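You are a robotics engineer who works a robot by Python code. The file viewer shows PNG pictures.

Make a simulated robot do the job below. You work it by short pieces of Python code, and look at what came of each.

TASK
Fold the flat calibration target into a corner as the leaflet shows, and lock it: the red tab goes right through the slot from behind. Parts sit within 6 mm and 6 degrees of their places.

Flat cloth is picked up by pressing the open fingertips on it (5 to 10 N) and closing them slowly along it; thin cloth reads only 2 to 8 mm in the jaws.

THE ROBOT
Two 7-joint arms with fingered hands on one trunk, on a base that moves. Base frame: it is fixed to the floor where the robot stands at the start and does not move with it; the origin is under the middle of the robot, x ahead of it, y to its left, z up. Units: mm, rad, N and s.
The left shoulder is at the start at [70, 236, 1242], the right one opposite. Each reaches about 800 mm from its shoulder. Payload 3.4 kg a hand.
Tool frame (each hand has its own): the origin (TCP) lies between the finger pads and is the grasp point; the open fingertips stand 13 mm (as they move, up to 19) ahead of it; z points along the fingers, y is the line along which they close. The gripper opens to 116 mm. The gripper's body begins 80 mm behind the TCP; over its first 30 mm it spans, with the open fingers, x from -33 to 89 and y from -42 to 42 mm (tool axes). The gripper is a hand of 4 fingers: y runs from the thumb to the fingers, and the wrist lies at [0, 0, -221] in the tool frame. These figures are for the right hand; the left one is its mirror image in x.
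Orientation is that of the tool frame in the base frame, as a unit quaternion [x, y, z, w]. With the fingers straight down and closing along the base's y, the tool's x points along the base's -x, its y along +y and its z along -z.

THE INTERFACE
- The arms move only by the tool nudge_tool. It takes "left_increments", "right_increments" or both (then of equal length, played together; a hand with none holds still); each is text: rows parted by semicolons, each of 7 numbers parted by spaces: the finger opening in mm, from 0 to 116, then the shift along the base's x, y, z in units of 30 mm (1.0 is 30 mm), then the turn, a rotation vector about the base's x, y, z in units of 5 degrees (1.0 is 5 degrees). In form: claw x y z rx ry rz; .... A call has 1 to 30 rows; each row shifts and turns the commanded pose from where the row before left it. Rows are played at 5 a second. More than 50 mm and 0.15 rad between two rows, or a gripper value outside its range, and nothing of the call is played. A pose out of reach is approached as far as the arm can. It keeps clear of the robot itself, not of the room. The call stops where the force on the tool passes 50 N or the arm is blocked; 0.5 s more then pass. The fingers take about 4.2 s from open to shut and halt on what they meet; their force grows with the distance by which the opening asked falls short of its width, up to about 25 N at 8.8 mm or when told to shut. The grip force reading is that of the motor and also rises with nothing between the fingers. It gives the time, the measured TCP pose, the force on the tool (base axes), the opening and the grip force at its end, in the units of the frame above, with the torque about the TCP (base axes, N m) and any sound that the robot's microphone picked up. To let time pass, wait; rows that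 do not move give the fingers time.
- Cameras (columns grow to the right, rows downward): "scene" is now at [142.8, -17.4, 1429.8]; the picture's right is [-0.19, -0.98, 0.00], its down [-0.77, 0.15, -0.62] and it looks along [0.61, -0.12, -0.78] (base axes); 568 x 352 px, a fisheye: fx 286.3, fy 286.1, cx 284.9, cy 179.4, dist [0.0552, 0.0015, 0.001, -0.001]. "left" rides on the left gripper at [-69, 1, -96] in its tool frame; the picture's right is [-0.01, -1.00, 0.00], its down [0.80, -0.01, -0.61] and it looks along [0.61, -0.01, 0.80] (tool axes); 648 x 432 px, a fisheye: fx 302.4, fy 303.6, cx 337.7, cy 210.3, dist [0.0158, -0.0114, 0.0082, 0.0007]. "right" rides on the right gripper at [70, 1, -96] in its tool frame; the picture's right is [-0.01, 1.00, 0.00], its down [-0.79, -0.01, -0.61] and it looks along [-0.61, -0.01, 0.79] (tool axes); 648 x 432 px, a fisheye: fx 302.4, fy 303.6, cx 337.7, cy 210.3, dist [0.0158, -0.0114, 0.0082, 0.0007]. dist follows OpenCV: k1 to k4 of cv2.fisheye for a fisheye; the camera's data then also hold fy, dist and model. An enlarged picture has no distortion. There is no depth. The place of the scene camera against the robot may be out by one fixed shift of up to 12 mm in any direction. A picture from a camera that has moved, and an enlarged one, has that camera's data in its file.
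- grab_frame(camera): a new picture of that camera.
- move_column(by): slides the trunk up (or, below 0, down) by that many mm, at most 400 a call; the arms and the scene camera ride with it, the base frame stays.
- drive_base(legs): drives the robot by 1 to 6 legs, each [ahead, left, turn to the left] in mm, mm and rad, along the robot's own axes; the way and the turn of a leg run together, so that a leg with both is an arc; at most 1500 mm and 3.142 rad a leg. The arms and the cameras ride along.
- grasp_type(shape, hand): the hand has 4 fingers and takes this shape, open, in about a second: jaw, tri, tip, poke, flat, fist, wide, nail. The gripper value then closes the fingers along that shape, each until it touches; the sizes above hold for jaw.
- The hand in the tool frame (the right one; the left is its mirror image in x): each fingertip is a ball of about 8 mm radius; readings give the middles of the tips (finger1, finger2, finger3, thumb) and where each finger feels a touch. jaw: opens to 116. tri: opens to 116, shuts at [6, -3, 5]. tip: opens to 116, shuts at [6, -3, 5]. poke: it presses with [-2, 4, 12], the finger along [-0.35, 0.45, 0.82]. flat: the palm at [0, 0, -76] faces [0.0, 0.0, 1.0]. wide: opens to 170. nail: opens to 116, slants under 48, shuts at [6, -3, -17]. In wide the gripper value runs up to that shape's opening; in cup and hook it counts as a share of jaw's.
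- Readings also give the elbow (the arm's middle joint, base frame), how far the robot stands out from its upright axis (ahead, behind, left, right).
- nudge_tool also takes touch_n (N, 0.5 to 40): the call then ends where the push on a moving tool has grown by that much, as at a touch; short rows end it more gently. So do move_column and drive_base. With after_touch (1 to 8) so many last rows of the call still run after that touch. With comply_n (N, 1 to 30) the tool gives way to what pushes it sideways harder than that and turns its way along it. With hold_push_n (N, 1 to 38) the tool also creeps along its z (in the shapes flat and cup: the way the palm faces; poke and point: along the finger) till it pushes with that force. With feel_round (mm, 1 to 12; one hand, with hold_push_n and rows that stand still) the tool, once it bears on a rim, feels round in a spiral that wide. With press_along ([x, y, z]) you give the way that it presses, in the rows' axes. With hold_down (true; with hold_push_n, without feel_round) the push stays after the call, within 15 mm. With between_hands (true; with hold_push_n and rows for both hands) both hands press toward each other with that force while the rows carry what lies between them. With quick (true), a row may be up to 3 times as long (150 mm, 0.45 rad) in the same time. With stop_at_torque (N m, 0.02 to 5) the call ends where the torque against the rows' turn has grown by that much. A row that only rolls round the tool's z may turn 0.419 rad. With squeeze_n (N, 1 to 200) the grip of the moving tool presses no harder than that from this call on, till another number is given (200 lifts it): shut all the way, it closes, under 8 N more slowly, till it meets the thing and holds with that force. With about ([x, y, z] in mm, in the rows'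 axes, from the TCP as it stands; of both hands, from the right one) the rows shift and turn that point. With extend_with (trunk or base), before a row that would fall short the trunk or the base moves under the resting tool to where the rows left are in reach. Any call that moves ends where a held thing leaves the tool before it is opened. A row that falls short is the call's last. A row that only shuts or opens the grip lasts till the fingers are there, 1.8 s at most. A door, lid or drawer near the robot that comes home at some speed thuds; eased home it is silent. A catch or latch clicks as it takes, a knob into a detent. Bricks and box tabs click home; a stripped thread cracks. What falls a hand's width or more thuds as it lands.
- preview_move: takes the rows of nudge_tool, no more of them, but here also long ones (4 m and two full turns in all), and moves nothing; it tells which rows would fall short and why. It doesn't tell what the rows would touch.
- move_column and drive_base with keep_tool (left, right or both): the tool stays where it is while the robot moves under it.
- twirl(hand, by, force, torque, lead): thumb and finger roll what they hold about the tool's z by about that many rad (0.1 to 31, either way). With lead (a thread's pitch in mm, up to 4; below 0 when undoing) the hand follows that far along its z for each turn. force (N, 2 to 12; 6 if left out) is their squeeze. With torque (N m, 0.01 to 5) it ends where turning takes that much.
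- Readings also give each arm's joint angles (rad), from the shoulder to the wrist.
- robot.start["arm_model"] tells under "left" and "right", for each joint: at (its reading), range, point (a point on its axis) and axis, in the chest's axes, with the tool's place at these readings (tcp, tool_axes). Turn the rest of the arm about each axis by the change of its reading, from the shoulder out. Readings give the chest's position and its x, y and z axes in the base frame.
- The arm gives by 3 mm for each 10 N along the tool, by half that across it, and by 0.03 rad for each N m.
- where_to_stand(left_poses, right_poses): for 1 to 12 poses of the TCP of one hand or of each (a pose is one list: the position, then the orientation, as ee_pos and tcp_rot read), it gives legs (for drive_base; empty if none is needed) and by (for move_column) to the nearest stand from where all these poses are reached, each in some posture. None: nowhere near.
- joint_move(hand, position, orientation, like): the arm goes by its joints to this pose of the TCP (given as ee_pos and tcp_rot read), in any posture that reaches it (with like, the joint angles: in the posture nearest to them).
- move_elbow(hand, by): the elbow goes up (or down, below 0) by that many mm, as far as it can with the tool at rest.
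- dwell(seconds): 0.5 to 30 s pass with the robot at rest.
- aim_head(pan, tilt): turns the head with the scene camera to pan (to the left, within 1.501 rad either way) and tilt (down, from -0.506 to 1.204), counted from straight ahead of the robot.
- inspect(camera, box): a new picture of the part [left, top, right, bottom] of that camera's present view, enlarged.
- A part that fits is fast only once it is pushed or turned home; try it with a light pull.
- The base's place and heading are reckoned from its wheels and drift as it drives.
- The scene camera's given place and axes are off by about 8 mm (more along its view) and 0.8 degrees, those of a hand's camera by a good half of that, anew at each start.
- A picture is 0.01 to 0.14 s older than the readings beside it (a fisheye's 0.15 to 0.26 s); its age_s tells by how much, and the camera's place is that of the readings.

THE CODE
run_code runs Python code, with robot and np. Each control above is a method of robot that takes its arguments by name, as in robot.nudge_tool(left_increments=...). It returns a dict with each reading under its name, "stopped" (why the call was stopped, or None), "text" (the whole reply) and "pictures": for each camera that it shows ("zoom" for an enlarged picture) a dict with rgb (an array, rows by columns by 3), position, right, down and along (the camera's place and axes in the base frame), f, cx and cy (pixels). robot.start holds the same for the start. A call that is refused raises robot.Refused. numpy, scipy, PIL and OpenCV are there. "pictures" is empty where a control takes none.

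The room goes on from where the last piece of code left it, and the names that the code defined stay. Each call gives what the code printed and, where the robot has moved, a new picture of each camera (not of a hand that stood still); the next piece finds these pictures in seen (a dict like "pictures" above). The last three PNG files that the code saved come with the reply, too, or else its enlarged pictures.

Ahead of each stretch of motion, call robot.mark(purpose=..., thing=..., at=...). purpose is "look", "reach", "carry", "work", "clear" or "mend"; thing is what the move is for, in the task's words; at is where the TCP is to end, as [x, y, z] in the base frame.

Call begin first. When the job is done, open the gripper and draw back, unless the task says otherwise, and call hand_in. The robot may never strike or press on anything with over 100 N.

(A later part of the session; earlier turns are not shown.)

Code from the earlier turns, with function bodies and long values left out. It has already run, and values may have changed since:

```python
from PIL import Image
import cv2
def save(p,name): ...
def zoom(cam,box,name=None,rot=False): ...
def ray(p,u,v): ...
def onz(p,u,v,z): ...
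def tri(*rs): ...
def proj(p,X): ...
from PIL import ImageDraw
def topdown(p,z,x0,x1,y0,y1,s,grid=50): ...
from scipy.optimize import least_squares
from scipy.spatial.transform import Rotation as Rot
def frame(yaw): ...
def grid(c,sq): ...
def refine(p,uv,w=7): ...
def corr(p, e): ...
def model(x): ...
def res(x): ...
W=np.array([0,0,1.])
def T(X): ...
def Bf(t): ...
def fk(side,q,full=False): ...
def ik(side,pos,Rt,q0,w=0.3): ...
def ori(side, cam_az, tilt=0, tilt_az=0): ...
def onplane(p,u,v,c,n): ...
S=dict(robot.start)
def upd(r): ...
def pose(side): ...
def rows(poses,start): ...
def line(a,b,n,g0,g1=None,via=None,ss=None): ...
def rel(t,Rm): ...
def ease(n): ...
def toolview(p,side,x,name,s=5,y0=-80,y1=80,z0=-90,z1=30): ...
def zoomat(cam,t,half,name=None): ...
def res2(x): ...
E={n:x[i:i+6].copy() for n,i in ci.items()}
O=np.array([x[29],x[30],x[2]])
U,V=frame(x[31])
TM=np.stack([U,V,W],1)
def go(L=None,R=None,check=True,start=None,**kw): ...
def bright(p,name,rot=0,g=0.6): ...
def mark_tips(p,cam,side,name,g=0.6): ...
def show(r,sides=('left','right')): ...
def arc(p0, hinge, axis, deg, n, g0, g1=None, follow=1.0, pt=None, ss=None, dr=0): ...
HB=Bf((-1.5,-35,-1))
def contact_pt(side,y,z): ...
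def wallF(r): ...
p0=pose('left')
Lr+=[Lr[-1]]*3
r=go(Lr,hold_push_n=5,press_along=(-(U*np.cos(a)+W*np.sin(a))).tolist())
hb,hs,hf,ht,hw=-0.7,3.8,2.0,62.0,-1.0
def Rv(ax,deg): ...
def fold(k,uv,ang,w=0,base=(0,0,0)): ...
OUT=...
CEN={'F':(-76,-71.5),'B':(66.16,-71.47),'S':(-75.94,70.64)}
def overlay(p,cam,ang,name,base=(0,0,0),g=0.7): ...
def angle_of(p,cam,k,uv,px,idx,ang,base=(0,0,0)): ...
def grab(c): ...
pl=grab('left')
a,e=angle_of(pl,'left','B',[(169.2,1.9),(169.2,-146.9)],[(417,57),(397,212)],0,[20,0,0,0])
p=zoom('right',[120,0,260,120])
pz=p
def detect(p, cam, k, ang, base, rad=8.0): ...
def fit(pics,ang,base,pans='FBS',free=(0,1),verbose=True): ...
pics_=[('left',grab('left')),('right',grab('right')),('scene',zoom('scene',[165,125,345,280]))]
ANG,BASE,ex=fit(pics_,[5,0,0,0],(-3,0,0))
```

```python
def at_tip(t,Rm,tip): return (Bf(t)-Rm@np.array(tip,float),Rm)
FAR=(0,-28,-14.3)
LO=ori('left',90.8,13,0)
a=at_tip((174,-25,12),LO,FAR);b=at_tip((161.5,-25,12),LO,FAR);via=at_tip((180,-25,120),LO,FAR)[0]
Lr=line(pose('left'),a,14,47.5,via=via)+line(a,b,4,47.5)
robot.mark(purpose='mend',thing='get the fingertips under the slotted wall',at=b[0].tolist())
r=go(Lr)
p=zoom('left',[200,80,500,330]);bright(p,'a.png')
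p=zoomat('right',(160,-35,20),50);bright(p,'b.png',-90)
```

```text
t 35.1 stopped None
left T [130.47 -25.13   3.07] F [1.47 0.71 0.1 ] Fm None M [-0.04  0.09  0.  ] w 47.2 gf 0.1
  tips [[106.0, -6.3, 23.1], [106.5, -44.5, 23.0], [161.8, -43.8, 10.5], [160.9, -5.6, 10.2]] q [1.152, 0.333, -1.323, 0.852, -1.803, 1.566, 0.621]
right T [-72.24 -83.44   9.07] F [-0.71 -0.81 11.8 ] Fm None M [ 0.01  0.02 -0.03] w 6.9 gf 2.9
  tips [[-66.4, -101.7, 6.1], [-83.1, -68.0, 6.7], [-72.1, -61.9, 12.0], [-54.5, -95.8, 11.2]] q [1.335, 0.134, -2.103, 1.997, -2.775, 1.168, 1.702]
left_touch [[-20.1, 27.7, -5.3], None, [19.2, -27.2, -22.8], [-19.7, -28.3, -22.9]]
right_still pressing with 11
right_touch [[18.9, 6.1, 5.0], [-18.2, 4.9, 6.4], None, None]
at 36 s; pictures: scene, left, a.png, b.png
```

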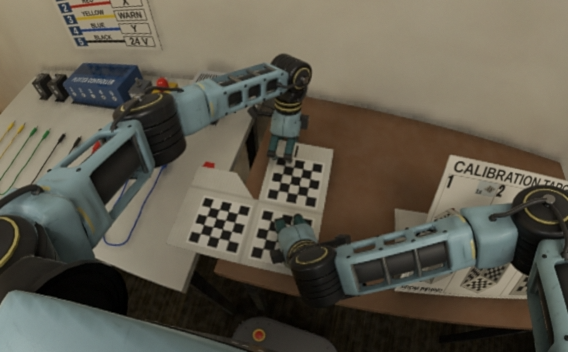

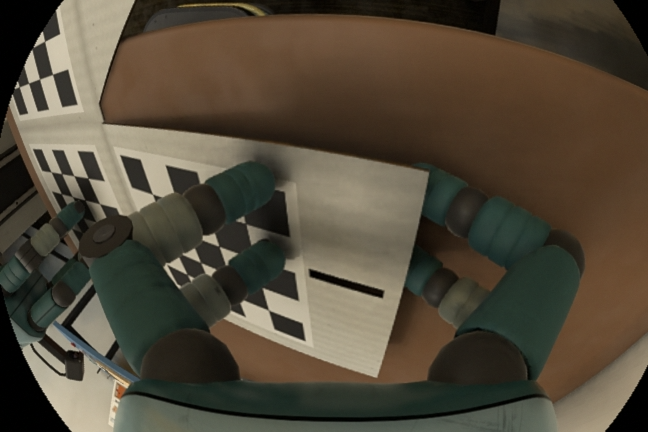

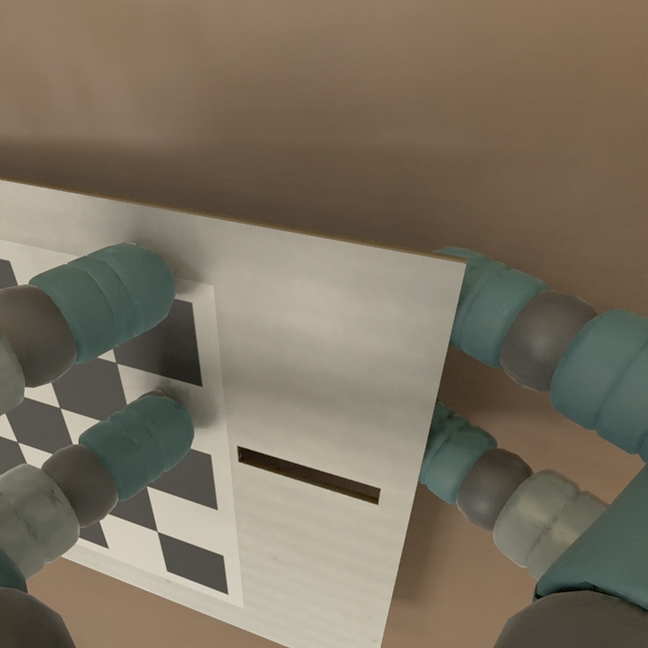

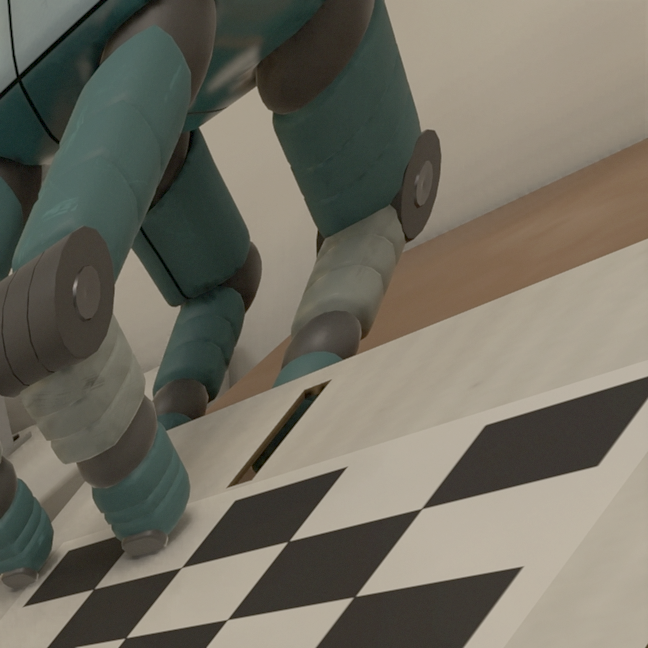

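```python
HBt=np.array([-5.7,-25,-1.])
def bpose(th,r_,tilt):
    ph=np.radians(th)-np.arcsin(9.5/r_)
    return at_tip(HBt+r_*np.array([np.cos(ph),0,np.sin(ph)]),ori('left',90.8,tilt,0),FAR)
Lr=[]
for s_ in ease(22):
    th=7.3+s_*(90-7.3)
    Lr.append(bpose(th,np.interp(th,[7.3,12,25,50,70],[167.4,165,160,153,150]),np.interp(th,[7.3,25,90],[13,13,0]))+(47.5,))
Lr+=[Lr[-1]]*4
def wallF(r):
    c_=T(contact_pt('left',-28,-14.3))-HBt;r_=np.hypot(c_[0],c_[2]);a=np.arctan2(c_[2],c_[0])+np.arcsin(9.5/r_);F=np.array(r.get('left_mean force',r['left_force']))@TM
    print('angle',np.degrees(a),'radius',r_,'radial',F[0]*np.cos(a)+F[2]*np.sin(a),'tang',-F[0]*np.sin(a)+F[2]*np.cos(a))
robot.mark(purpose='work',thing='fold up the slotted wall of the calibration target',at=Lr[-1][0].tolist())
r=go(Lr);wallF(r)
pics_=[('left',grab('left')),('right',grab('right')),('scene',zoom('scene',[165,125,345,280]))]
ANG,BASE,ex=fit(pics_,[90,0,0,0],BASE)
overlay(pics_[0][1],'left',ANG,'a.png',BASE);overlay(pics_[1][1],'right',ANG,'b.png',BASE)
```

```text
t 43.0 stopped None
left T [-23.78 -26.63 135.77] F [-0.25  0.55  0.8 ] Fm [ 0.44 -0.08 -0.09] M [ 0.04  0.02 -0.02] w 47.9 gf 0.0
  tips [[-52.2, -8.0, 150.0], [-51.6, -46.2, 149.6], [5.8, -45.4, 148.8], [4.9, -7.9, 149.0]] q [1.15, 0.85, -1.23, 2.131, -1.799, 1.731, 1.351]
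right T [-71.89 -83.56   9.07] F [-0.44  0.09 10.5 ] Fm [-0.43 -0.    9.89] M [-0.06  0.04  0.03] w 5.9 gf 2.8
  tips [[-64.6, -101.1, 8.2], [-82.8, -68.2, 6.6], [-71.8, -62.0, 11.9], [-54.2, -95.9, 11.2]] q [1.333, 0.136, -2.101, 1.995, -2.775, 1.168, 1.698]
right_still pressing with 11
right_touch [[19.5, 5.5, 4.9], [-18.9, 3.8, 5.1], None, None]
angle 89.85435663226433 radius 151.46364432263007 radial -0.0888921347402611 tang -0.4359451981168244
[('left', 'F', 8), ('left', 'S', 4), ('right', 'F', 2), ('right', 'B', 16), ('right', 'S', 8), ('scene', 'F', 4), ('scene', 'B', 13), ('scene', 'S', 16)] 
ang [89.52 -0.14  0.    0.  ] base [-5.42  2.15  1.09] rms 0.5 
 [[ 1.02  0.26 -0.88  0.03  0.13  0.01]
 [ 0.48  0.14 -1.39 -0.07  0.04  0.07]
 [-0.78  0.05 -0.18  0.01 -0.03 -0.14]]
at 43 s; pictures: scene, left, a.png, b.png
```

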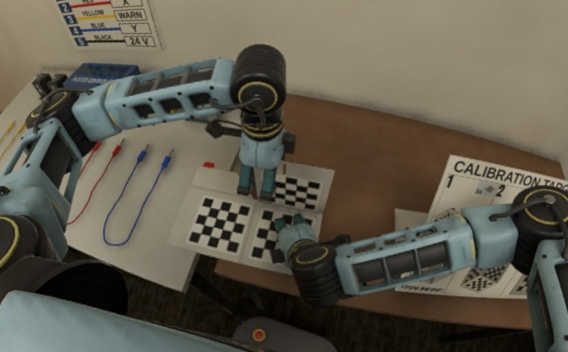

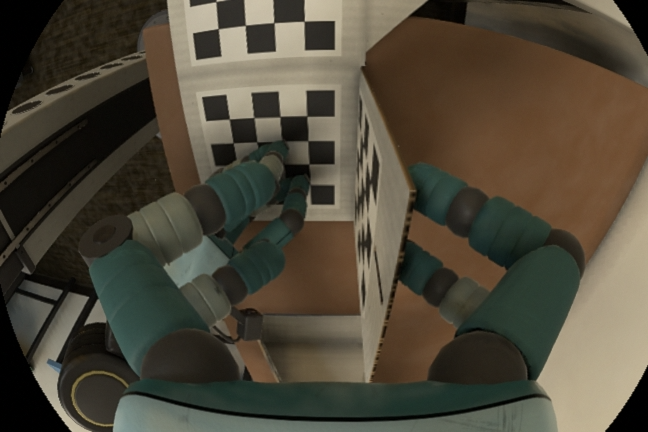

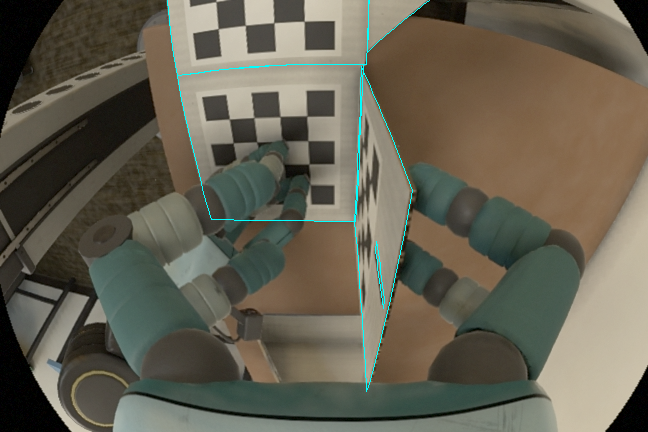

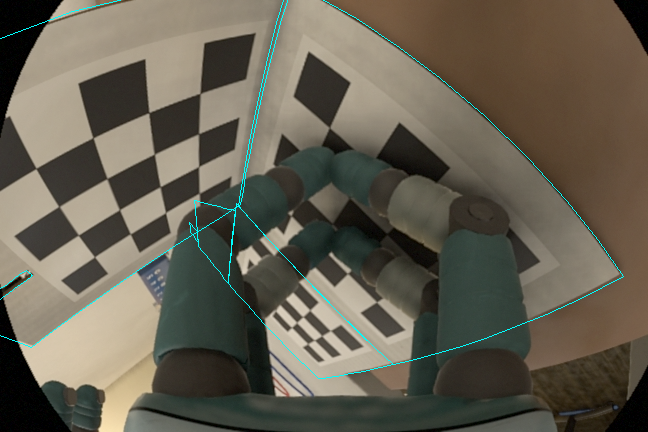

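```python
Lr=[bpose(89.8+s_*(103-89.8),150,0)+(47.5,) for s_ in ease(6)]
Lr+=[Lr[-1]]*3
Lr+=[bpose(103+s_*(81-103),150,0)+(47.5,) for s_ in ease(9)]
Lr+=[Lr[-1]]*3
r=go(Lr);wallF(r)
def look(guess,free=(0,1),pans='FBS',save=True):
    global ANG,BASE,pics_,ex
    pics_=[('left',grab('left')),('right',grab('right')),('scene',zoom('scene',[165,125,345,280]))]
    ANG,BASE,ex=fit(pics_,guess,BASE,free=free,pans=pans)
    if save:
        for (c_,p),n_ in zip(pics_,'abc'): overlay(p,c_,ANG,n_+'.png',BASE)
def scan(cam,p,k,idx,rng,ang):
    out=[]
    for a in rng:
        b=list(ang);b[idx]=a;out.append((len(detect(p,cam,k,b,BASE,rad=4)),a))
    m=max(o[0] for o in out);return np.mean([a for n_,a in out if n_==m]),m
a,m_=scan('right',grab('right'),'B',0,np.arange(78,102,2),ANG);print(a,m_)
look([a,0,0,0])
```

```text
t 47.4 stopped None
left T [ -0.3  -24.95 129.77] F [0.11 0.75 0.8 ] Fm [-0.08  0.19 -0.02] M [-0.02  0.    0.01] w 46.9 gf 0.1
  tips [[-28.6, -6.4, 144.2], [-27.9, -44.6, 144.0], [29.5, -43.6, 142.6], [27.0, -5.9, 143.1]] q [1.15, 0.829, -1.225, 2.033, -1.806, 1.719, 1.274]
right T [-71.89 -83.56   9.07] F [0.7  0.09 9.9 ] Fm [-0.61  0.41 10.02] M [ 0.02  0.05 -0.01] w 5.8 gf 2.8
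  tips [[-64.6, -101.1, 8.2], [-82.7, -68.1, 6.6], [-71.7, -62.0, 12.0], [-54.2, -95.9, 11.3]] q [1.333, 0.136, -2.101, 1.995, -2.775, 1.168, 1.7]
right_still pressing with 11
right_touch [[19.4, 5.1, 5.0], [-19.2, 4.1, 4.8], None, None]
angle 80.64500342547493 radius 148.69216944013658 radial -0.03292373890402073 tang 0.0768119409072548
81.0 16
[('left', 'F', 8), ('left', 'B', 9), ('left', 'S', 5), ('right', 'F', 2), ('right', 'B', 16), ('right', 'S', 8), ('scene', 'F', 4), ('scene', 'B', 14), ('scene', 'S', 16)] 
ang [80.37 -0.15  0.    0.  ] base [-5.58  2.5   1.18] rms 0.82 
 [[ 1.19  0.8  -1.34  0.08 -0.07 -0.07]
 [ 0.46  0.39 -1.28 -0.07  0.06  0.04]
 [-0.78 -0.01 -0.23  0.   -0.06 -0.19]]
at 47 s; pictures: scene, left, a.png, b.png, c.png
```

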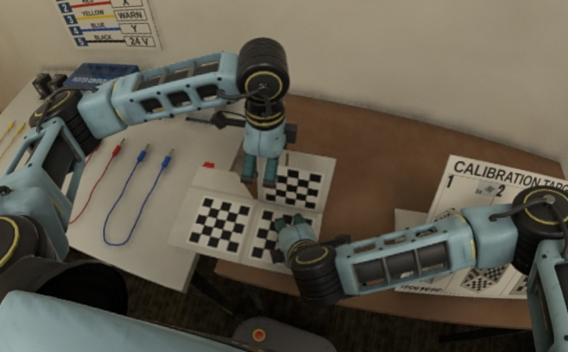

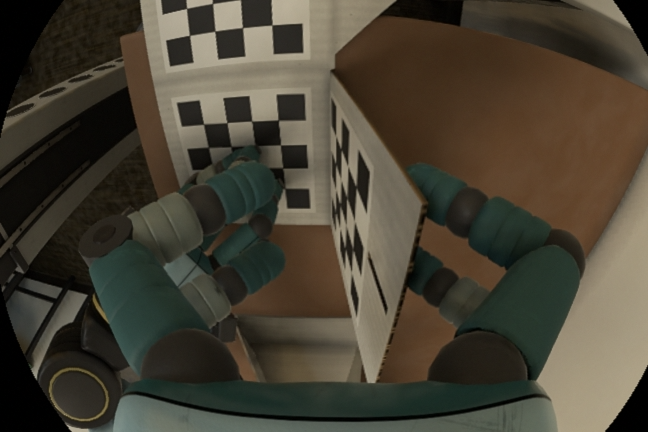

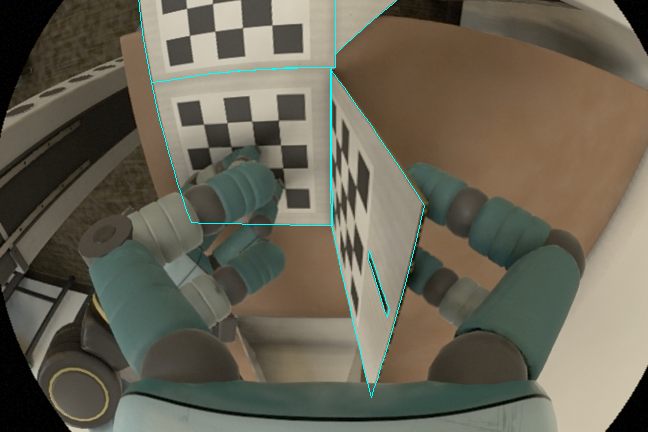

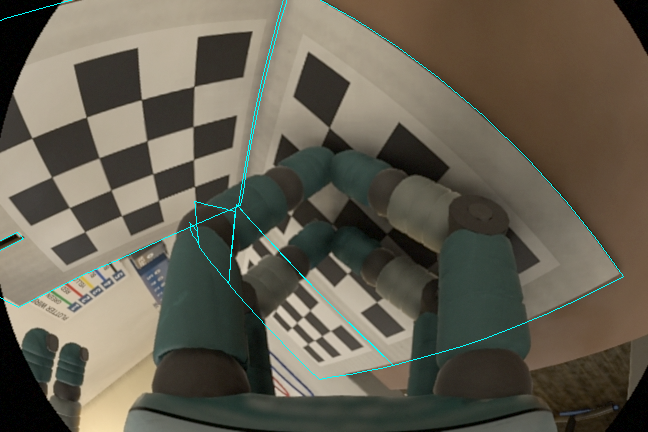

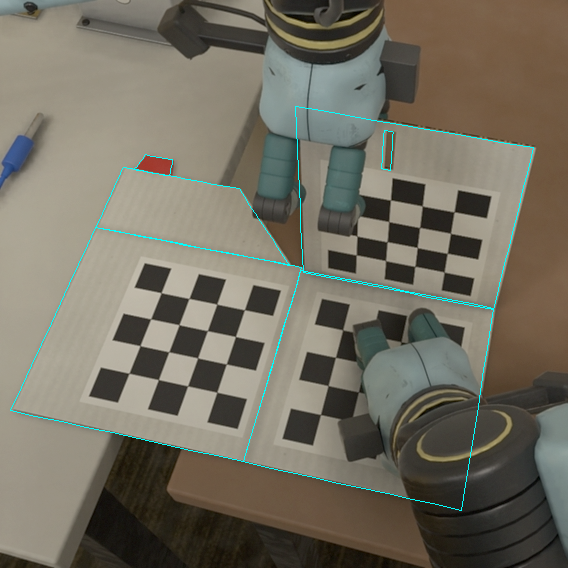

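```python
Lr=[bpose(80.6+s_*(69-80.6),150,0)+(47.5,) for s_ in ease(6)]
Lr+=[Lr[-1]]*3
r=go(Lr);wallF(r)
a,m_=scan('right',grab('right'),'B',0,np.arange(62,86,2),ANG);print(a,m_)
look([a,0,0,0],save=False)
```

```text
t 49.2 stopped None
left T [ 29.49 -25.18 121.77] F [-0.03  0.51 -0.1 ] Fm [ 0.14 -0.37  0.12] M [0.01 0.   0.  ] w 46.9 gf 0.0
  tips [[1.1, -6.6, 136.0], [1.7, -44.8, 135.6], [59.1, -43.9, 134.8], [56.7, -6.2, 135.4]] q [1.159, 0.787, -1.237, 1.911, -1.836, 1.696, 1.197]
right T [-71.89 -83.56   9.07] F [-1.34  0.36 10.1 ] Fm [-0.42  0.16  9.8 ] M [-0.05  0.01  0.  ] w 5.8 gf 2.5
  tips [[-64.6, -101.1, 8.2], [-82.7, -68.1, 6.6], [-71.7, -62.0, 12.0], [-54.2, -95.9, 11.3]] q [1.333, 0.136, -2.101, 1.995, -2.775, 1.168, 1.7]
right_still pressing with 11
right_touch [[19.2, 5.8, 4.4], [-19.2, 4.2, 4.9], None, None]
angle 68.88209401329453 radius 150.98243910793983 radial 0.16251385054521486 tang -0.08770635990943308
69.0 16
[('left', 'F', 7), ('left', 'B', 16), ('left', 'S', 6), ('right', 'F', 2), ('right', 'B', 16), ('right', 'S', 8), ('scene', 'F', 4), ('scene', 'B', 14), ('scene', 'S', 16)] 
ang [68.69 -0.13  0.    0.  ] base [-5.55  1.93  1.13] rms 0.94 
 [[ 1.33  0.22 -2.11 -0.15  0.14  0.02]
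 [ 0.73  0.29 -1.75 -0.02  0.04  0.09]
 [-0.43 -0.04 -0.27 -0.02 -0.03 -0.13]]
at 49 s; pictures: scene, left, 120_zoom.png
```

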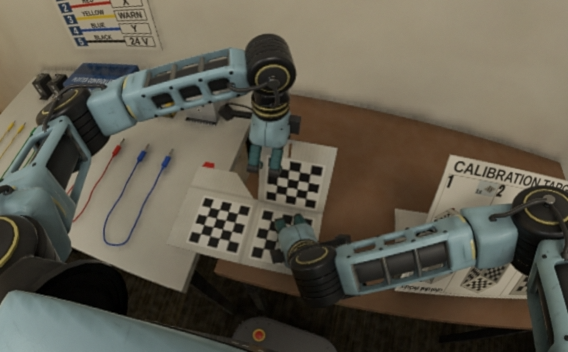

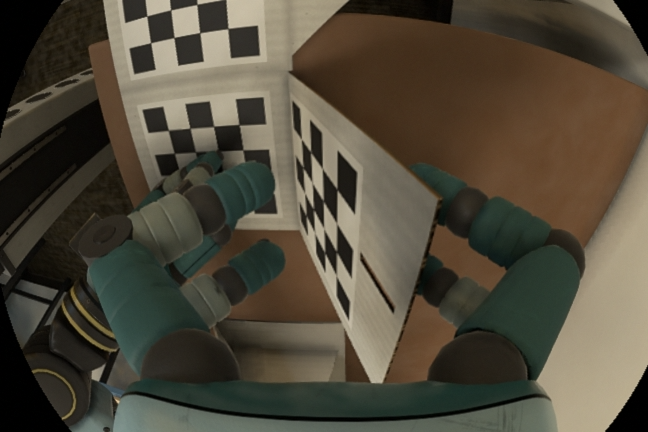

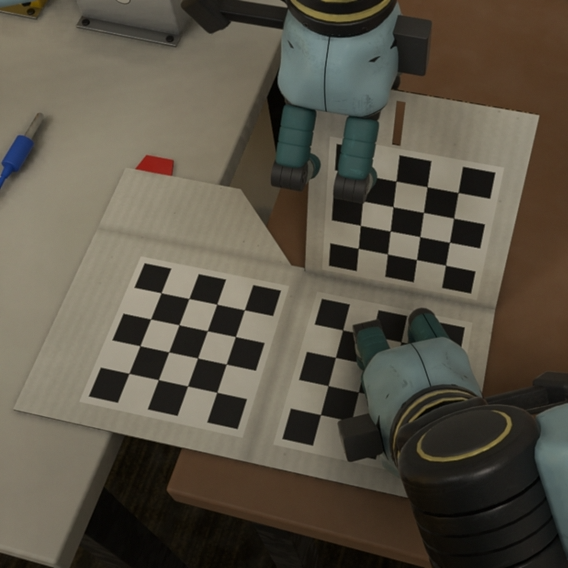

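```python
r=upd(robot.dwell(seconds=3));wallF(r);print(np.array(r['left_mean force'])@TM)
p0=pose('right')
for az2,tl,tt in [(-152,38,(-132,-85,18)),(-148,38,(-130,-95,18))]:
    g=(Bf(tt),ori('right',az2+90,tl,az2))
    Rr=line(p0,g,10,0,via=Bf((-85,-85,50)))+line(g,(g[0]-10*W,g[1]),2,0)
    print(robot.preview_move(right_increments=rows(Rr,p0))['text'])
Lr=[bpose(69+s_*(135-69),150,0)+(47.5,) for s_ in ease(14)]
print(robot.preview_move(left_increments=rows(Lr,pose('left')))['text'])
```

```text
angle 68.87126370243216 radius 150.95857197032836 radial 0.004070374417395592 tang -0.12150076646969812
[ 0.11 -0.04 -0.04]
every row is in reach
right fingertips at the last pose, as now bent (base frame): [[548.0, -108.0, 855.0], [541.0, -70.0, 854.0], [552.0, -68.0, 859.0], [560.0, -105.0, 859.0]]
every row is in reach
right fingertips at the last pose, as now bent (base frame): [[549.0, -118.0, 855.0], [539.0, -81.0, 854.0], [550.0, -78.0, 859.0], [561.0, -114.0, 859.0]]
every row is in reach
left fingertips at the last pose, as now bent (base frame): [[538.0, -4.0, 963.0], [528.0, -41.0, 963.0], [584.0, -55.0, 963.0], [592.0, -18.0, 963.0]]
at 52 s; pictures: scene
```

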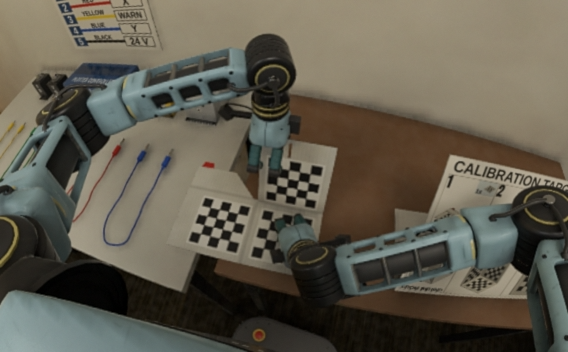

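```python
robot.mark(purpose='work',thing='hold down the floor panel of the calibration target',at=Bf((-130,-95,10)).tolist())
p0=pose('right');g=(Bf((-130,-95,16)),ori('right',-58,38,-148))
Rr=line(p0,g,11,0)
ss=ease(11);lift=[8,12,12,11,10,9,8,6,4,2,0]
Rr=[(p+W*h,Rm,g_) for (p,Rm,g_),h in zip(Rr,lift)]
Rr=[(p0[0]+5*W,p0[1],0)]+Rr
r=go(R=Rr)
r=upd(robot.nudge_tool(right_increments='; '.join(['0 0 0 0 0 0 0']*5),hold_push_n=10,press_along=[0,0,-1],hold_down=True));show(r)
look(ANG)
```

```text
t 55.4 stopped None
left T [ 29.97 -25.05 121.47] F [0.68 0.18 0.6 ] Fm None M [ 0.01 -0.02  0.03] w 46.9 gf 0.0
  tips [[1.6, -6.4, 135.7], [2.2, -44.6, 135.4], [59.6, -43.8, 134.5], [57.2, -6.0, 135.0]] q [1.159, 0.787, -1.236, 1.915, -1.836, 1.698, 1.199]
right T [-129.17  -94.69   11.97] F [ 0.37 -0.21 -0.7 ] Fm None M [-0.02 -0.01  0.02] w 11.8 gf 19.7
  tips [[-123.8, -113.9, 8.8], [-144.4, -82.1, 8.2], [-136.0, -76.7, 12.6], [-116.5, -108.0, 14.7]] q [1.319, 0.154, -2.168, 2.168, -2.861, 1.274, 1.744]
t 57.1 stopped None
left T [ 29.64 -25.35 121.57] F [0.74 0.72 1.5 ] Fm [0.13 0.01 0.1 ] M [ 0.01 -0.04  0.03] w 46.9 gf 0.0
  tips [[1.3, -6.7, 135.8], [1.9, -44.9, 135.5], [59.3, -44.1, 134.6], [56.9, -6.3, 135.1]] q [1.159, 0.787, -1.237, 1.913, -1.836, 1.696, 1.197]
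right T [-128.79  -95.72    9.27] F [0.13 0.66 9.1 ] Fm [ 0.23 -0.52  6.3 ] M [-0.    0.05  0.07] w 13.6 gf 25.2
  tips [[-122.8, -113.5, 7.4], [-144.0, -82.5, 7.3], [-132.1, -75.1, 11.2], [-110.6, -106.3, 13.6]] q [1.311, 0.154, -2.171, 2.161, -2.871, 1.267, 1.745]
right_still pressing with 10
right_touch [[19.0, 9.4, 5.5], [-18.9, 8.2, 2.5], None, None]
[('left', 'F', 6), ('left', 'S', 4), ('right', 'F', 2), ('right', 'B', 2), ('scene', 'F', 4), ('scene', 'B', 4), ('scene', 'S', 8)] 
ang [57.86  0.8   0.    0.  ] base [-6.6  -8.15 -2.99] rms 3.18 
 [[-0.19  0.51 -1.38 -0.01 -0.09 -0.08]
 [-0.46  0.    0.87 -0.48  0.71  2.5 ]
 [ 1.19 -0.24 -1.45 -0.38  0.01  0.79]]
at 58 s; pictures: scene, right, a.png, b.png, c.png
```

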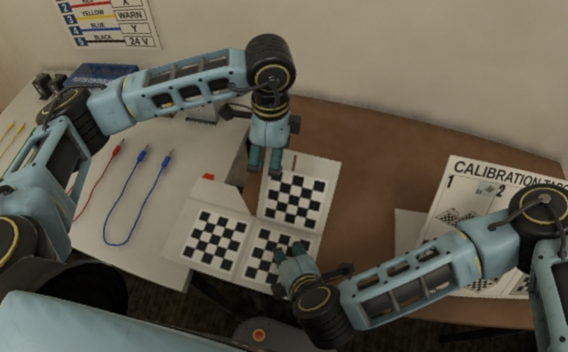

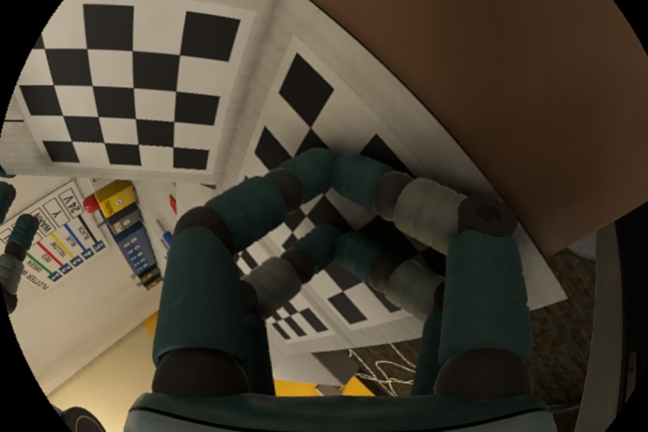

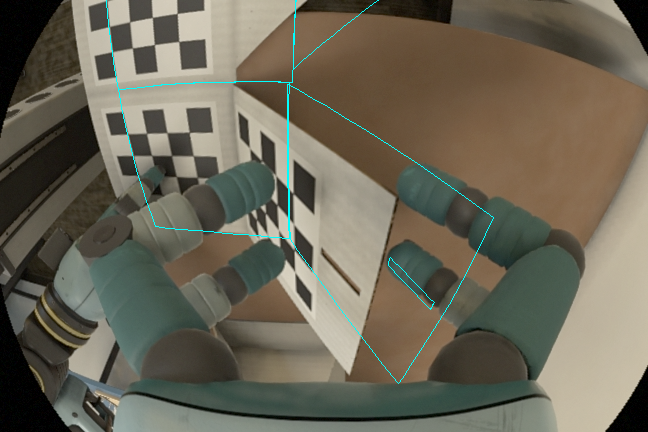

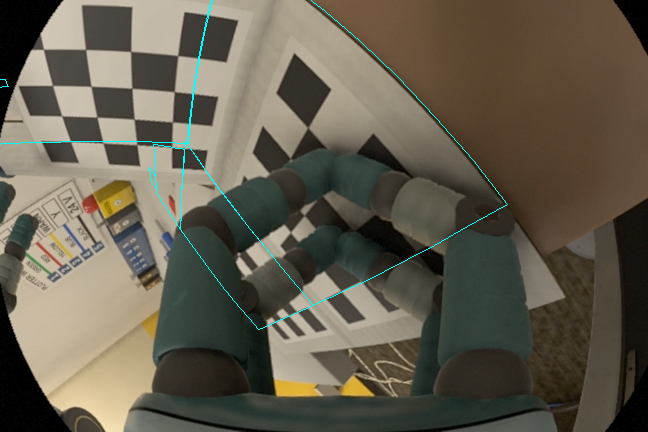

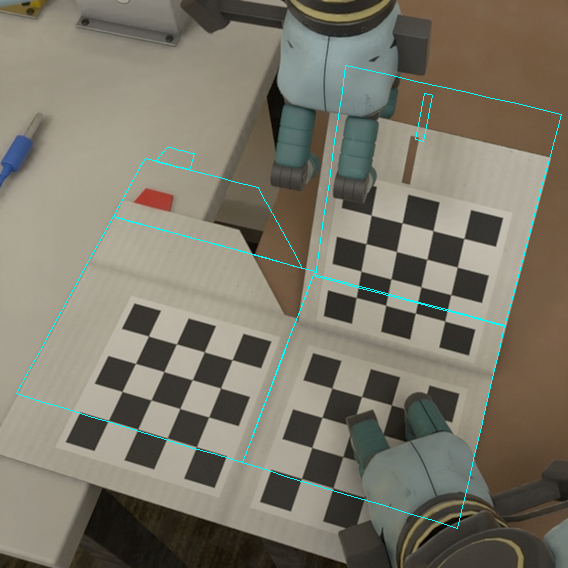

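```python
zs=corr(pics_[2][1],E['scene'])
a=T(onz(zs,298,317,O[2]));b=T(onz(zs,123,201,O[2]));print(a,b)
yaw=np.degrees(np.arctan2(*(b-a)[1::-1])-np.arctan2(173.7-2,62));print(yaw)
BASE=np.array([a[0],a[1]-2,yaw])
a,m_=scan('right',grab('right'),'B',0,np.arange(50,80,2),[60,0,0,0]);print(a,m_)
look([a,0,0,0])
```

```text
[-44.56  -2.72   0.  ] [ 21.54 164.73   0.  ]
-1.6891438170048105
57.0 16
[('left', 'F', 10), ('left', 'B', 8), ('left', 'S', 8), ('right', 'F', 3), ('right', 'B', 16), ('right', 'S', 4), ('scene', 'F', 8), ('scene', 'B', 16), ('scene', 'S', 16)] 
ang [54.9   0.12  0.    0.  ] base [-48.72  -5.02  -2.92] rms 0.54 
 [[ 0.76  0.15 -1.8  -0.04  0.07  0.08]
 [ 1.22 -0.67 -0.73 -0.12  0.13  0.13]
 [-0.67  0.   -0.47 -0.08 -0.05 -0.02]]
at 61 s; pictures: a.png, b.png, c.png
```

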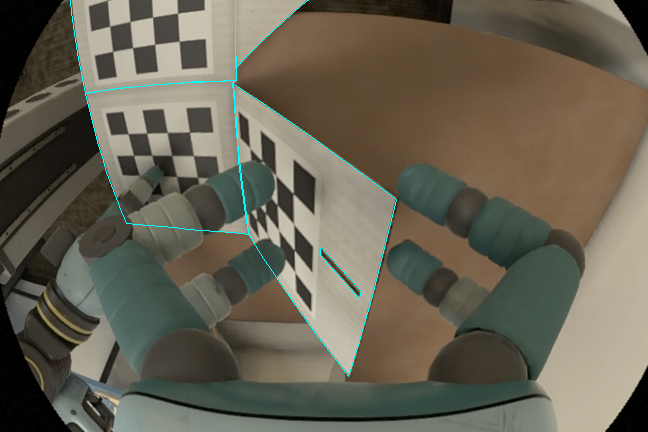

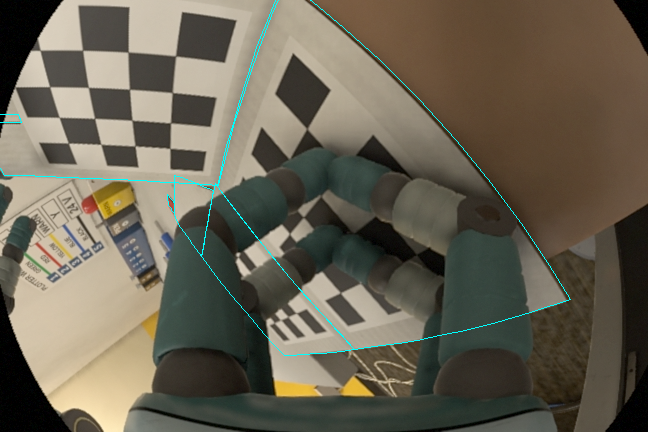

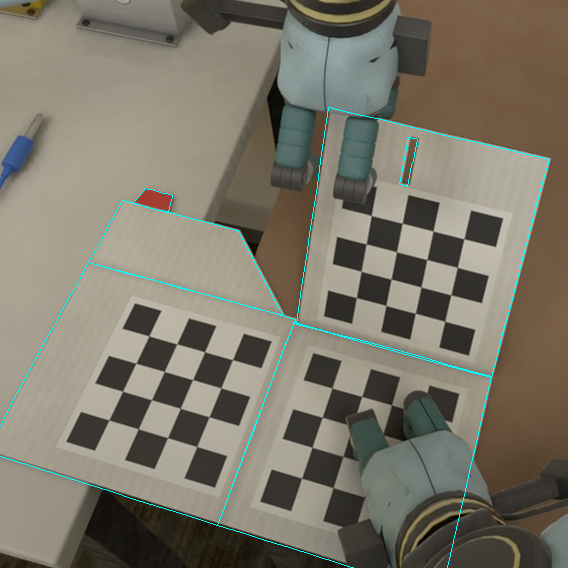

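```python
p=zoom('left',[360,150,460,250]);bright(p,'a.png')
p=zoom('right',[0,150,60,240]);bright(p,'b.png',-90)
print(r['text'])
```

```text
t: 57.1
left_ee_pos: [717.4, -72.2, 974.5]
left_tcp_rot: [-0.613, 0.79, 0.0, 0.001]
left_force: [0.9, 0.5, 1.5]
left_mean force: [0.13, -0.02, 0.1]
left_torque: [0.0, -0.04, 0.03]
left_grip_width: 46.9
left_grip_force: 0.0
left_shape: nail
left_fingertips: [[-19.0, 28.1, -14.2], [19.2, 28.0, -14.0], [19.1, -29.4, -13.0], [-18.7, -27.5, -13.5]]
left_joint angles: [1.159, 0.787, -1.237, 1.913, -1.836, 1.696, 1.197]
left_elbow: [651.2, 222.4, 1165.7]
right_ee_pos: [546.1, -98.8, 862.2]
right_tcp_rot: [0.76, -0.564, 0.194, -0.258]
right_force: [0.3, 0.6, 9.1]
right_mean force: [0.09, -0.56, 6.3]
right_still pressing with: 10
right_torque: [0.01, 0.05, 0.07]
right_grip_width: 13.6
right_grip_force: 25.2
right_shape: jaw
right_fingertips: [[18.2, 4.6, -1.1], [-19.3, 5.9, -2.1], [-19.2, -7.6, 3.4], [18.6, -10.4, 2.7]]
right_touch: [[19.0, 9.4, 5.5], [-18.9, 8.2, 2.5], -, -]
right_joint angles: [1.311, 0.154, -2.171, 2.161, -2.871, 1.267, 1.745]
right_elbow: [453.6, -416.3, 1154.0]
right joints allow a turn about the tool's z of: [1.222, -1.571]
trunk travel left (down, up): [-748.0, 192.0]
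robot x, y, heading: [246.1, -51.0, -0.39]
stands out: [521.0, 263.0, 481.0, 328.0]
chest position: [248.3, -55.1, 1242.1]
chest axes: [[0.9258, -0.378, -0.002], [0.378, 0.9258, -0.0005], [0.002, -0.0003, 1.0]]
head pan, tilt: [0.358, 0.998]
at 63 s; pictures: a.png, b.png
```

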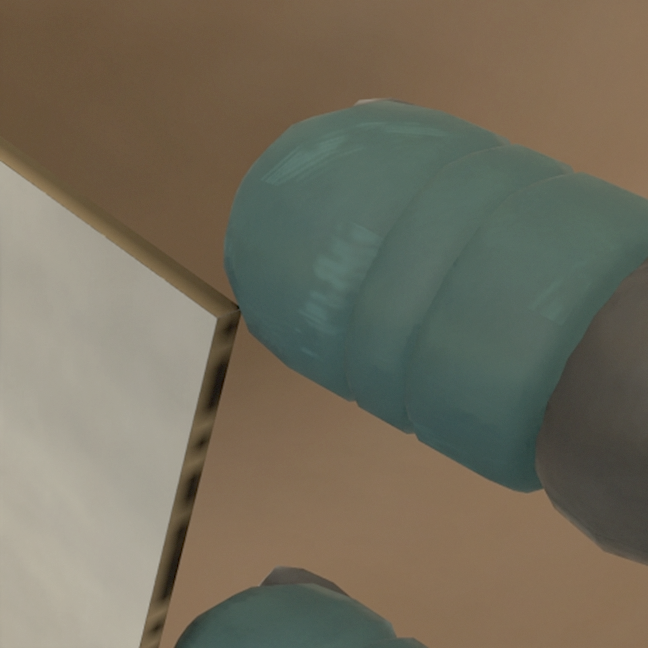

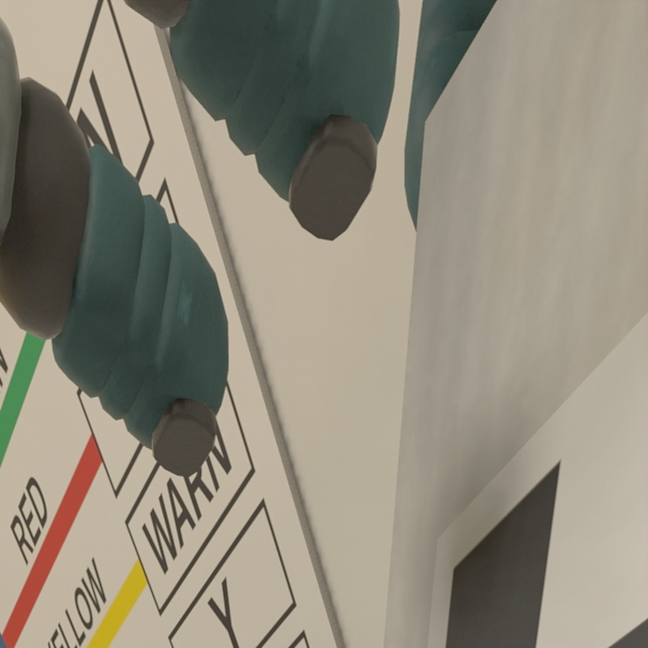

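```python
def SM(): return TM@Rv((0,0,1),BASE[2])
def Sf(t): return O+TM@np.array([BASE[0],BASE[1],0])+SM()@np.array(t,float)   # sheet frame -> base
def TS(X): return (np.array(X)-Sf((0,0,0)))@SM()
def sori(side,cam_az,tilt=0,tilt_az=0): return ori(side,cam_az+BASE[2],tilt,tilt_az+BASE[2])
def bpose(th,r_,tilt,v=-27):
    ph=np.radians(th)-np.arcsin(9.5/r_);Rm=sori('left',90,tilt,0)
    return (Sf(np.array([hb,v,hw])+r_*np.array([np.cos(ph),0,np.sin(ph)]))-Rm@np.array(FAR),Rm)
def wallF(r):
    c_=TS(contact_pt('left',-28,-14.3))-np.array([hb,0,hw]);r_=np.hypot(c_[0],c_[2]);a=np.arctan2(c_[2],c_[0])+np.arcsin(9.5/r_);F=np.array(r.get('left_mean force',r['left_force']))@SM()
    print('angle',np.degrees(a),'radius',r_,'F',F,'tang',-F[0]*np.sin(a)+F[2]*np.cos(a))
wallF(r)
g=bpose(40,154,5)
robot.mark(purpose='mend',thing='get the fingertips under the slotted wall',at=g[0].tolist())
Lr=line(pose('left'),g,9,47.5,via=bpose(52,160,2)[0]);Lr+=[Lr[-1]]*4
r=go(Lr);wallF(r)
a,m_=scan('right',grab('right'),'B',0,np.arange(34,60,2),ANG);print(a,m_)
look([a,0,0,0],save=False)
```

```text
angle 54.87728040065578 radius 174.324832457013 F [0.13 0.02 0.1 ] tang -0.04863357104539796
t 66.7 stopped None
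left T [ 43.39 -38.31  77.17] F [-0.88  0.59  0.6 ] Fm [ 0.21  0.12 -0.12] M [ 0.04  0.01 -0.03] w 46.9 gf 0.0
  tips [[17.6, -18.0, 93.7], [15.7, -56.1, 93.5], [72.8, -58.9, 87.7], [72.8, -21.1, 88.3]] q [1.124, 0.682, -1.283, 1.709, -1.838, 1.653, 1.047]
right T [-130.87  -96.08    5.87] F [-0.63  0.04  5.6 ] Fm [ 0.26 -0.6   8.96] M [-0.04  0.03 -0.03] w 10.6 gf 5.2
  tips [[-122.9, -114.4, 7.5], [-144.6, -81.8, 6.9], [-136.9, -77.0, 7.1], [-115.4, -108.8, 9.2]] q [1.365, 0.106, -2.218, 2.152, -2.855, 1.248, 1.817]
right_still pressing with 10
right_touch [None, [-19.0, 23.3, -9.9], None, None]
angle 39.664777569011264 radius 152.84604805379493 F [ 0.2   0.13 -0.12] tang -0.2200960849977871
50.0 16
[('left', 'F', 8), ('left', 'B', 3), ('left', 'S', 9), ('right', 'F', 3), ('right', 'B', 16), ('right', 'S', 3), ('scene', 'F', 8), ('scene', 'B', 15), ('scene', 'S', 16)] 
ang [49.71  0.03  0.    0.  ] base [-48.86  -5.59  -2.86] rms 0.47 
 [[ 0.08  0.48 -1.43  0.08  0.05  0.11]
 [ 0.32 -0.56 -0.44 -0.01  0.01  0.03]
 [-0.48 -0.01 -0.48 -0.08 -0.02 -0.09]]
at 68 s; pictures: scene, left, 145_zoom.png
```

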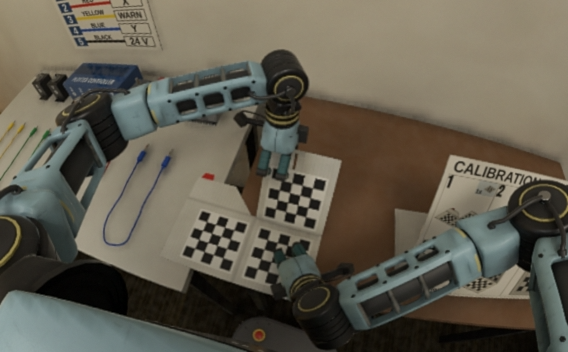

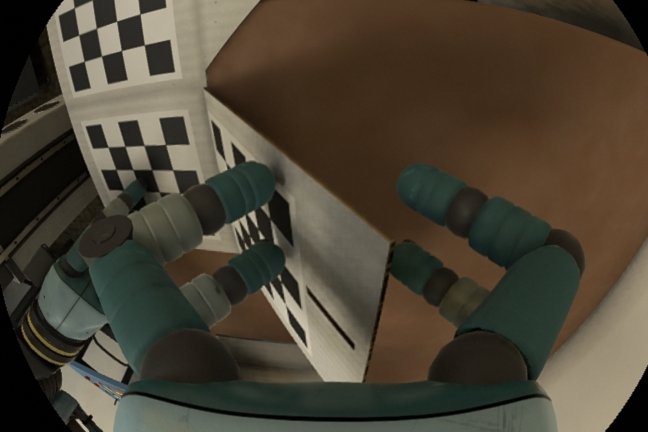

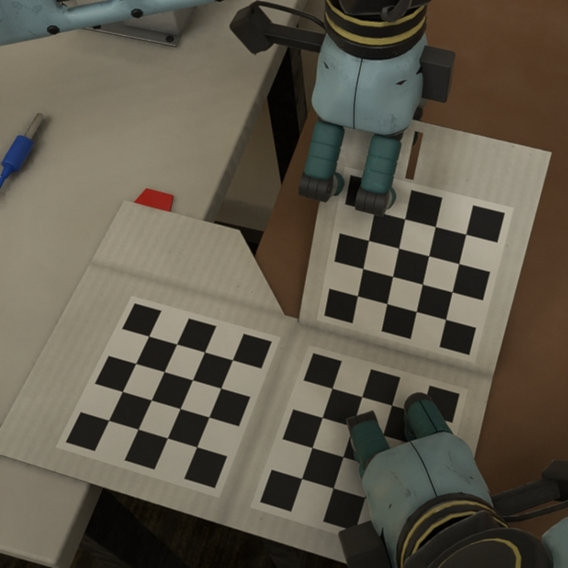

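```python
def sori2(side,cam_az,tl_v,tl_u):
    # wrist leans tl_v toward +v, then tl_u toward +u (sheet frame)
    return SM()@Rv((0,1,0),tl_u)@SM().T@sori(side,cam_az,tl_v,90)
def s_tip(t,Rm,tip): return (Sf(t)-Rm@np.array(tip,float),Rm)
def qpath(side,poses,step=3):
    q=np.array(S[side+'_joint angles']);C=np.array(S['chest axes']).T;c=np.array(S['chest position'])
    for i,pz_ in enumerate(poses):
        q,e=ik(side,C.T@(pz_[0]-c),C.T@pz_[1],q)
        if i%step==step-1 or i==len(poses)-1: print(i,q,round(e,1),'elbow',T(c+C@fk(side,q,True)[2][3]).round())
LT=(0,33,5)
a=s_tip((-82,190,25),sori2('left',0,7,0),LT)
b=s_tip((-82,170,55),sori2('left',0,37,0),LT)
c_=s_tip((-70,125,110),sori2('left',0,35,0),LT)
d=(Sf((0,3.8,158)),sori2('left',0,0,-15))
path=line(pose('left'),a,10,50,via=Sf((130,60,260)))+line(a,b,4,50)+line(b,c_,4,50)+line(c_,d,6,50)
print(robot.preview_move(left_increments=rows(path,pose('left')))['text']);qpath('left',path,2)
```

```text
left hand would fall short: row 21, 22, 23, 24 (row 21: joint 4 at its end (1 is at the shoulder); short by 16.0 mm and 0.087 rad; another posture of the arm reaches the last pose; with extend_with the robot looks for a place from which the rows are in reach)
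left fingertips at the last pose, as now bent (base frame): [[671.0, -5.0, 1030.0], [636.0, 6.0, 1021.0], [619.0, -48.0, 1020.0], [654.0, -59.0, 1030.0]]
1 [ 1.18  0.74 -1.25  1.74 -1.79  1.69  0.85] 0.0 elbow [-107.  233.  313.]
3 [ 1.22  0.93 -1.19  1.88 -1.7   1.72  0.42] 0.0 elbow [-131.  275.  335.]
5 [ 1.13  1.25 -1.18  2.14 -1.65  1.58 -0.08] 0.0 elbow [-197.  332.  352.]
7 [ 0.96  1.62 -1.33  2.36 -1.74  1.22 -0.58] 0.0 elbow [-283.  366.  387.]
9 [ 0.85  1.74 -1.46  2.39 -1.86  1.   -0.79] 0.0 elbow [-311.  369.  404.]
11 [ 0.92  1.87 -1.51  2.32 -1.42  0.86 -1.21] 0.0 elbow [-340.  368.  422.]
13 [ 1.03  1.92 -1.63  2.21 -0.99  0.89 -1.63] 0.0 elbow [-357.  367.  421.]
15 [ 1.05  1.93 -1.54  2.3  -1.04  0.92 -1.47] 0.0 elbow [-358.  367.  424.]
17 [ 1.07  1.91 -1.44  2.37 -1.08  0.96 -1.3 ] 0.0 elbow [-354.  367.  423.]
19 [ 1.08  1.8  -1.34  2.48 -1.37  0.98 -0.93] 0.0 elbow [-327.  369.  412.]
21 [ 2.28  1.21 -2.4   2.48 -1.66  1.1  -0.29] 8.4 elbow [-203.  331.  448.]
23 [ 2.29  0.89 -2.35  2.47 -1.72  1.11  0.  ] 0.0 elbow [-154.  275.  498.]
at 70 s; pictures: scene
```

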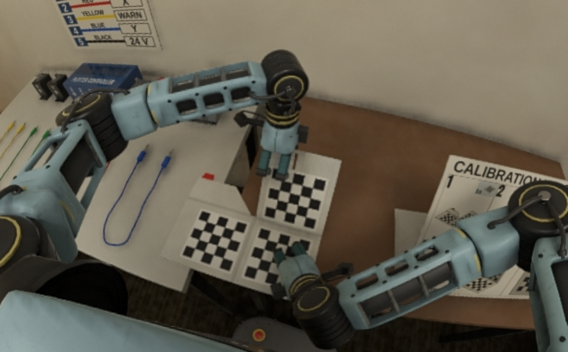

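```python
B_old=BASE.copy();BASE=np.array([2,0,-1.0])
a=s_tip((-80,192,28),sori2('left',0,7,0),LT);BASE=B_old
def spline(pts,Rs,n,g0,g1):
    from scipy.interpolate import CubicSpline
    from scipy.spatial.transform import Slerp
    pts=np.array(pts);d=np.r_[0,np.cumsum(np.linalg.norm(np.diff(pts,axis=0),axis=1))];d/=d[-1]
    cs=CubicSpline(d,pts,bc_type='natural');sl=Slerp(d,Rot.from_matrix(np.array(Rs)))
    return [(cs(s),sl(min(s,1)).as_matrix(),g0+(g1-g0)*s) for s in ease(n)]
p0=pose('left')
Lr=spline([p0[0],Bf((75,-35,125)),Bf((85,10,160)),Bf((20,110,120)),a[0]],[p0[1],p0[1],ori('left',75,3,0),ori('left',35,4,90),a[1]],24,116,116)
Lr=[(p,Rm,116 if i<6 else 50) for i,(p,Rm,g) in enumerate(Lr)]
q0=pose('right');g=(q0[0]+53*U+3*V+1.5*W,ori('right',-56,30,-146))
Rr=[q0+(0,)]*9+line(q0,g,12,0)+[g+(0,)]*3
print([T(p).round().tolist() for p,_,_ in Lr])
t=robot.preview_move(left_increments=rows(Lr,p0),right_increments=rows(Rr,q0))['text'];print(t)
if t.startswith('every'):
    robot.mark(purpose='clear',thing='slotted wall of the calibration target',at=Bf((85,10,160)).tolist())
    r=upd(robot.grasp_type(shape='jaw',hand='left'))
    robot.mark(purpose='reach',thing='outer edge of the side wall of the calibration target',at=a[0].tolist())
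    r=go(Lr,Rr,check=False,start={'left':p0,'right':q0});print(S['left_fingertips'],S['right_fingertips'])
    BASE=np.array([2,0,-1.0]);look([51,0,0,0])
```

```text
[[46.0, -39.0, 80.0], [50.0, -40.0, 87.0], [57.0, -40.0, 96.0], [66.0, -40.0, 109.0], [75.0, -35.0, 124.0], [81.0, -25.0, 139.0], [85.0, -9.0, 151.0], [85.0, 8.0, 159.0], [82.0, 26.0, 163.0], [76.0, 43.0, 162.0], [67.0, 59.0, 157.0], [56.0, 74.0, 150.0], [44.0, 88.0, 140.0], [30.0, 101.0, 129.0], [17.0, 112.0, 117.0], [4.0, 122.0, 106.0], [-10.0, 131.0, 94.0], [-23.0, 138.0, 83.0], [-36.0, 145.0, 71.0], [-49.0, 151.0, 60.0], [-60.0, 155.0, 51.0], [-67.0, 158.0, 44.0], [-73.0, 160.0, 39.0], [-75.0, 161.0, 37.0]]
every row is in reach
left fingertips at the last pose, as now bent (base frame): [[692.0, 160.0, 901.0], [655.0, 171.0, 901.0], [640.0, 116.0, 907.0], [676.0, 107.0, 908.0]]
right fingertips at the last pose, as now bent (base frame): [[600.0, -129.0, 858.0], [586.0, -94.0, 858.0], [601.0, -88.0, 858.0], [615.0, -124.0, 859.0]]
t 78.6 stopped None
left T [-76.16 164.11  37.77] F [ 0.06 -0.61  0.4 ] Fm None M [-0.01 -0.    0.02] w 50.3 gf 0.0
  tips [[-56.0, 196.2, 29.4], [-94.7, 197.0, 29.2], [-95.4, 130.9, 36.4], [-57.4, 130.7, 38.1]] q [0.82, 1.644, -1.325, 2.251, -1.77, 1.07, -0.829]
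right T [-76.9  -91.85   7.37] F [ 0.22  1.1  10.9 ] Fm None M [-0.01 -0.01 -0.01] w 11.5 gf 10.8
  tips [[-70.1, -110.4, 5.9], [-92.3, -80.0, 6.0], [-79.5, -71.4, 8.1], [-58.6, -102.0, 9.2]] q [1.48, 0.126, -2.142, 1.993, -2.529, 1.005, 1.573]
right_touch [[18.5, 7.0, 6.2], [-18.6, 9.2, 5.9], None, None]
[[-19.6, 33.2, 4.4], [19.1, 33.4, 4.6], [18.7, -33.1, 5.4], [-19.3, -32.9, 3.7]] [[19.2, 4.9, -1.1], [-18.4, 6.0, -1.9], [-18.4, -8.4, 4.0], [18.7, -9.1, 3.2]]
[('left', 'F', 11), ('left', 'S', 11), ('right', 'F', 3), ('right', 'B', 15), ('right', 'S', 3), ('scene', 'F', 6), ('scene', 'B', 16), ('scene', 'S', 16)] 
ang [48.59 -0.    0.    0.  ] base [-3.57 -3.18 -2.49] rms 0.44 
 [[ 0.2  -0.22 -0.17 -0.06  0.08  0.1 ]
 [-0.57  0.44 -1.2  -0.09  0.   -0.04]
 [-0.57  0.01 -0.49 -0.05 -0.05 -0.09]]
at 79 s; pictures: scene, right, left, a.png, b.png, c.png
```

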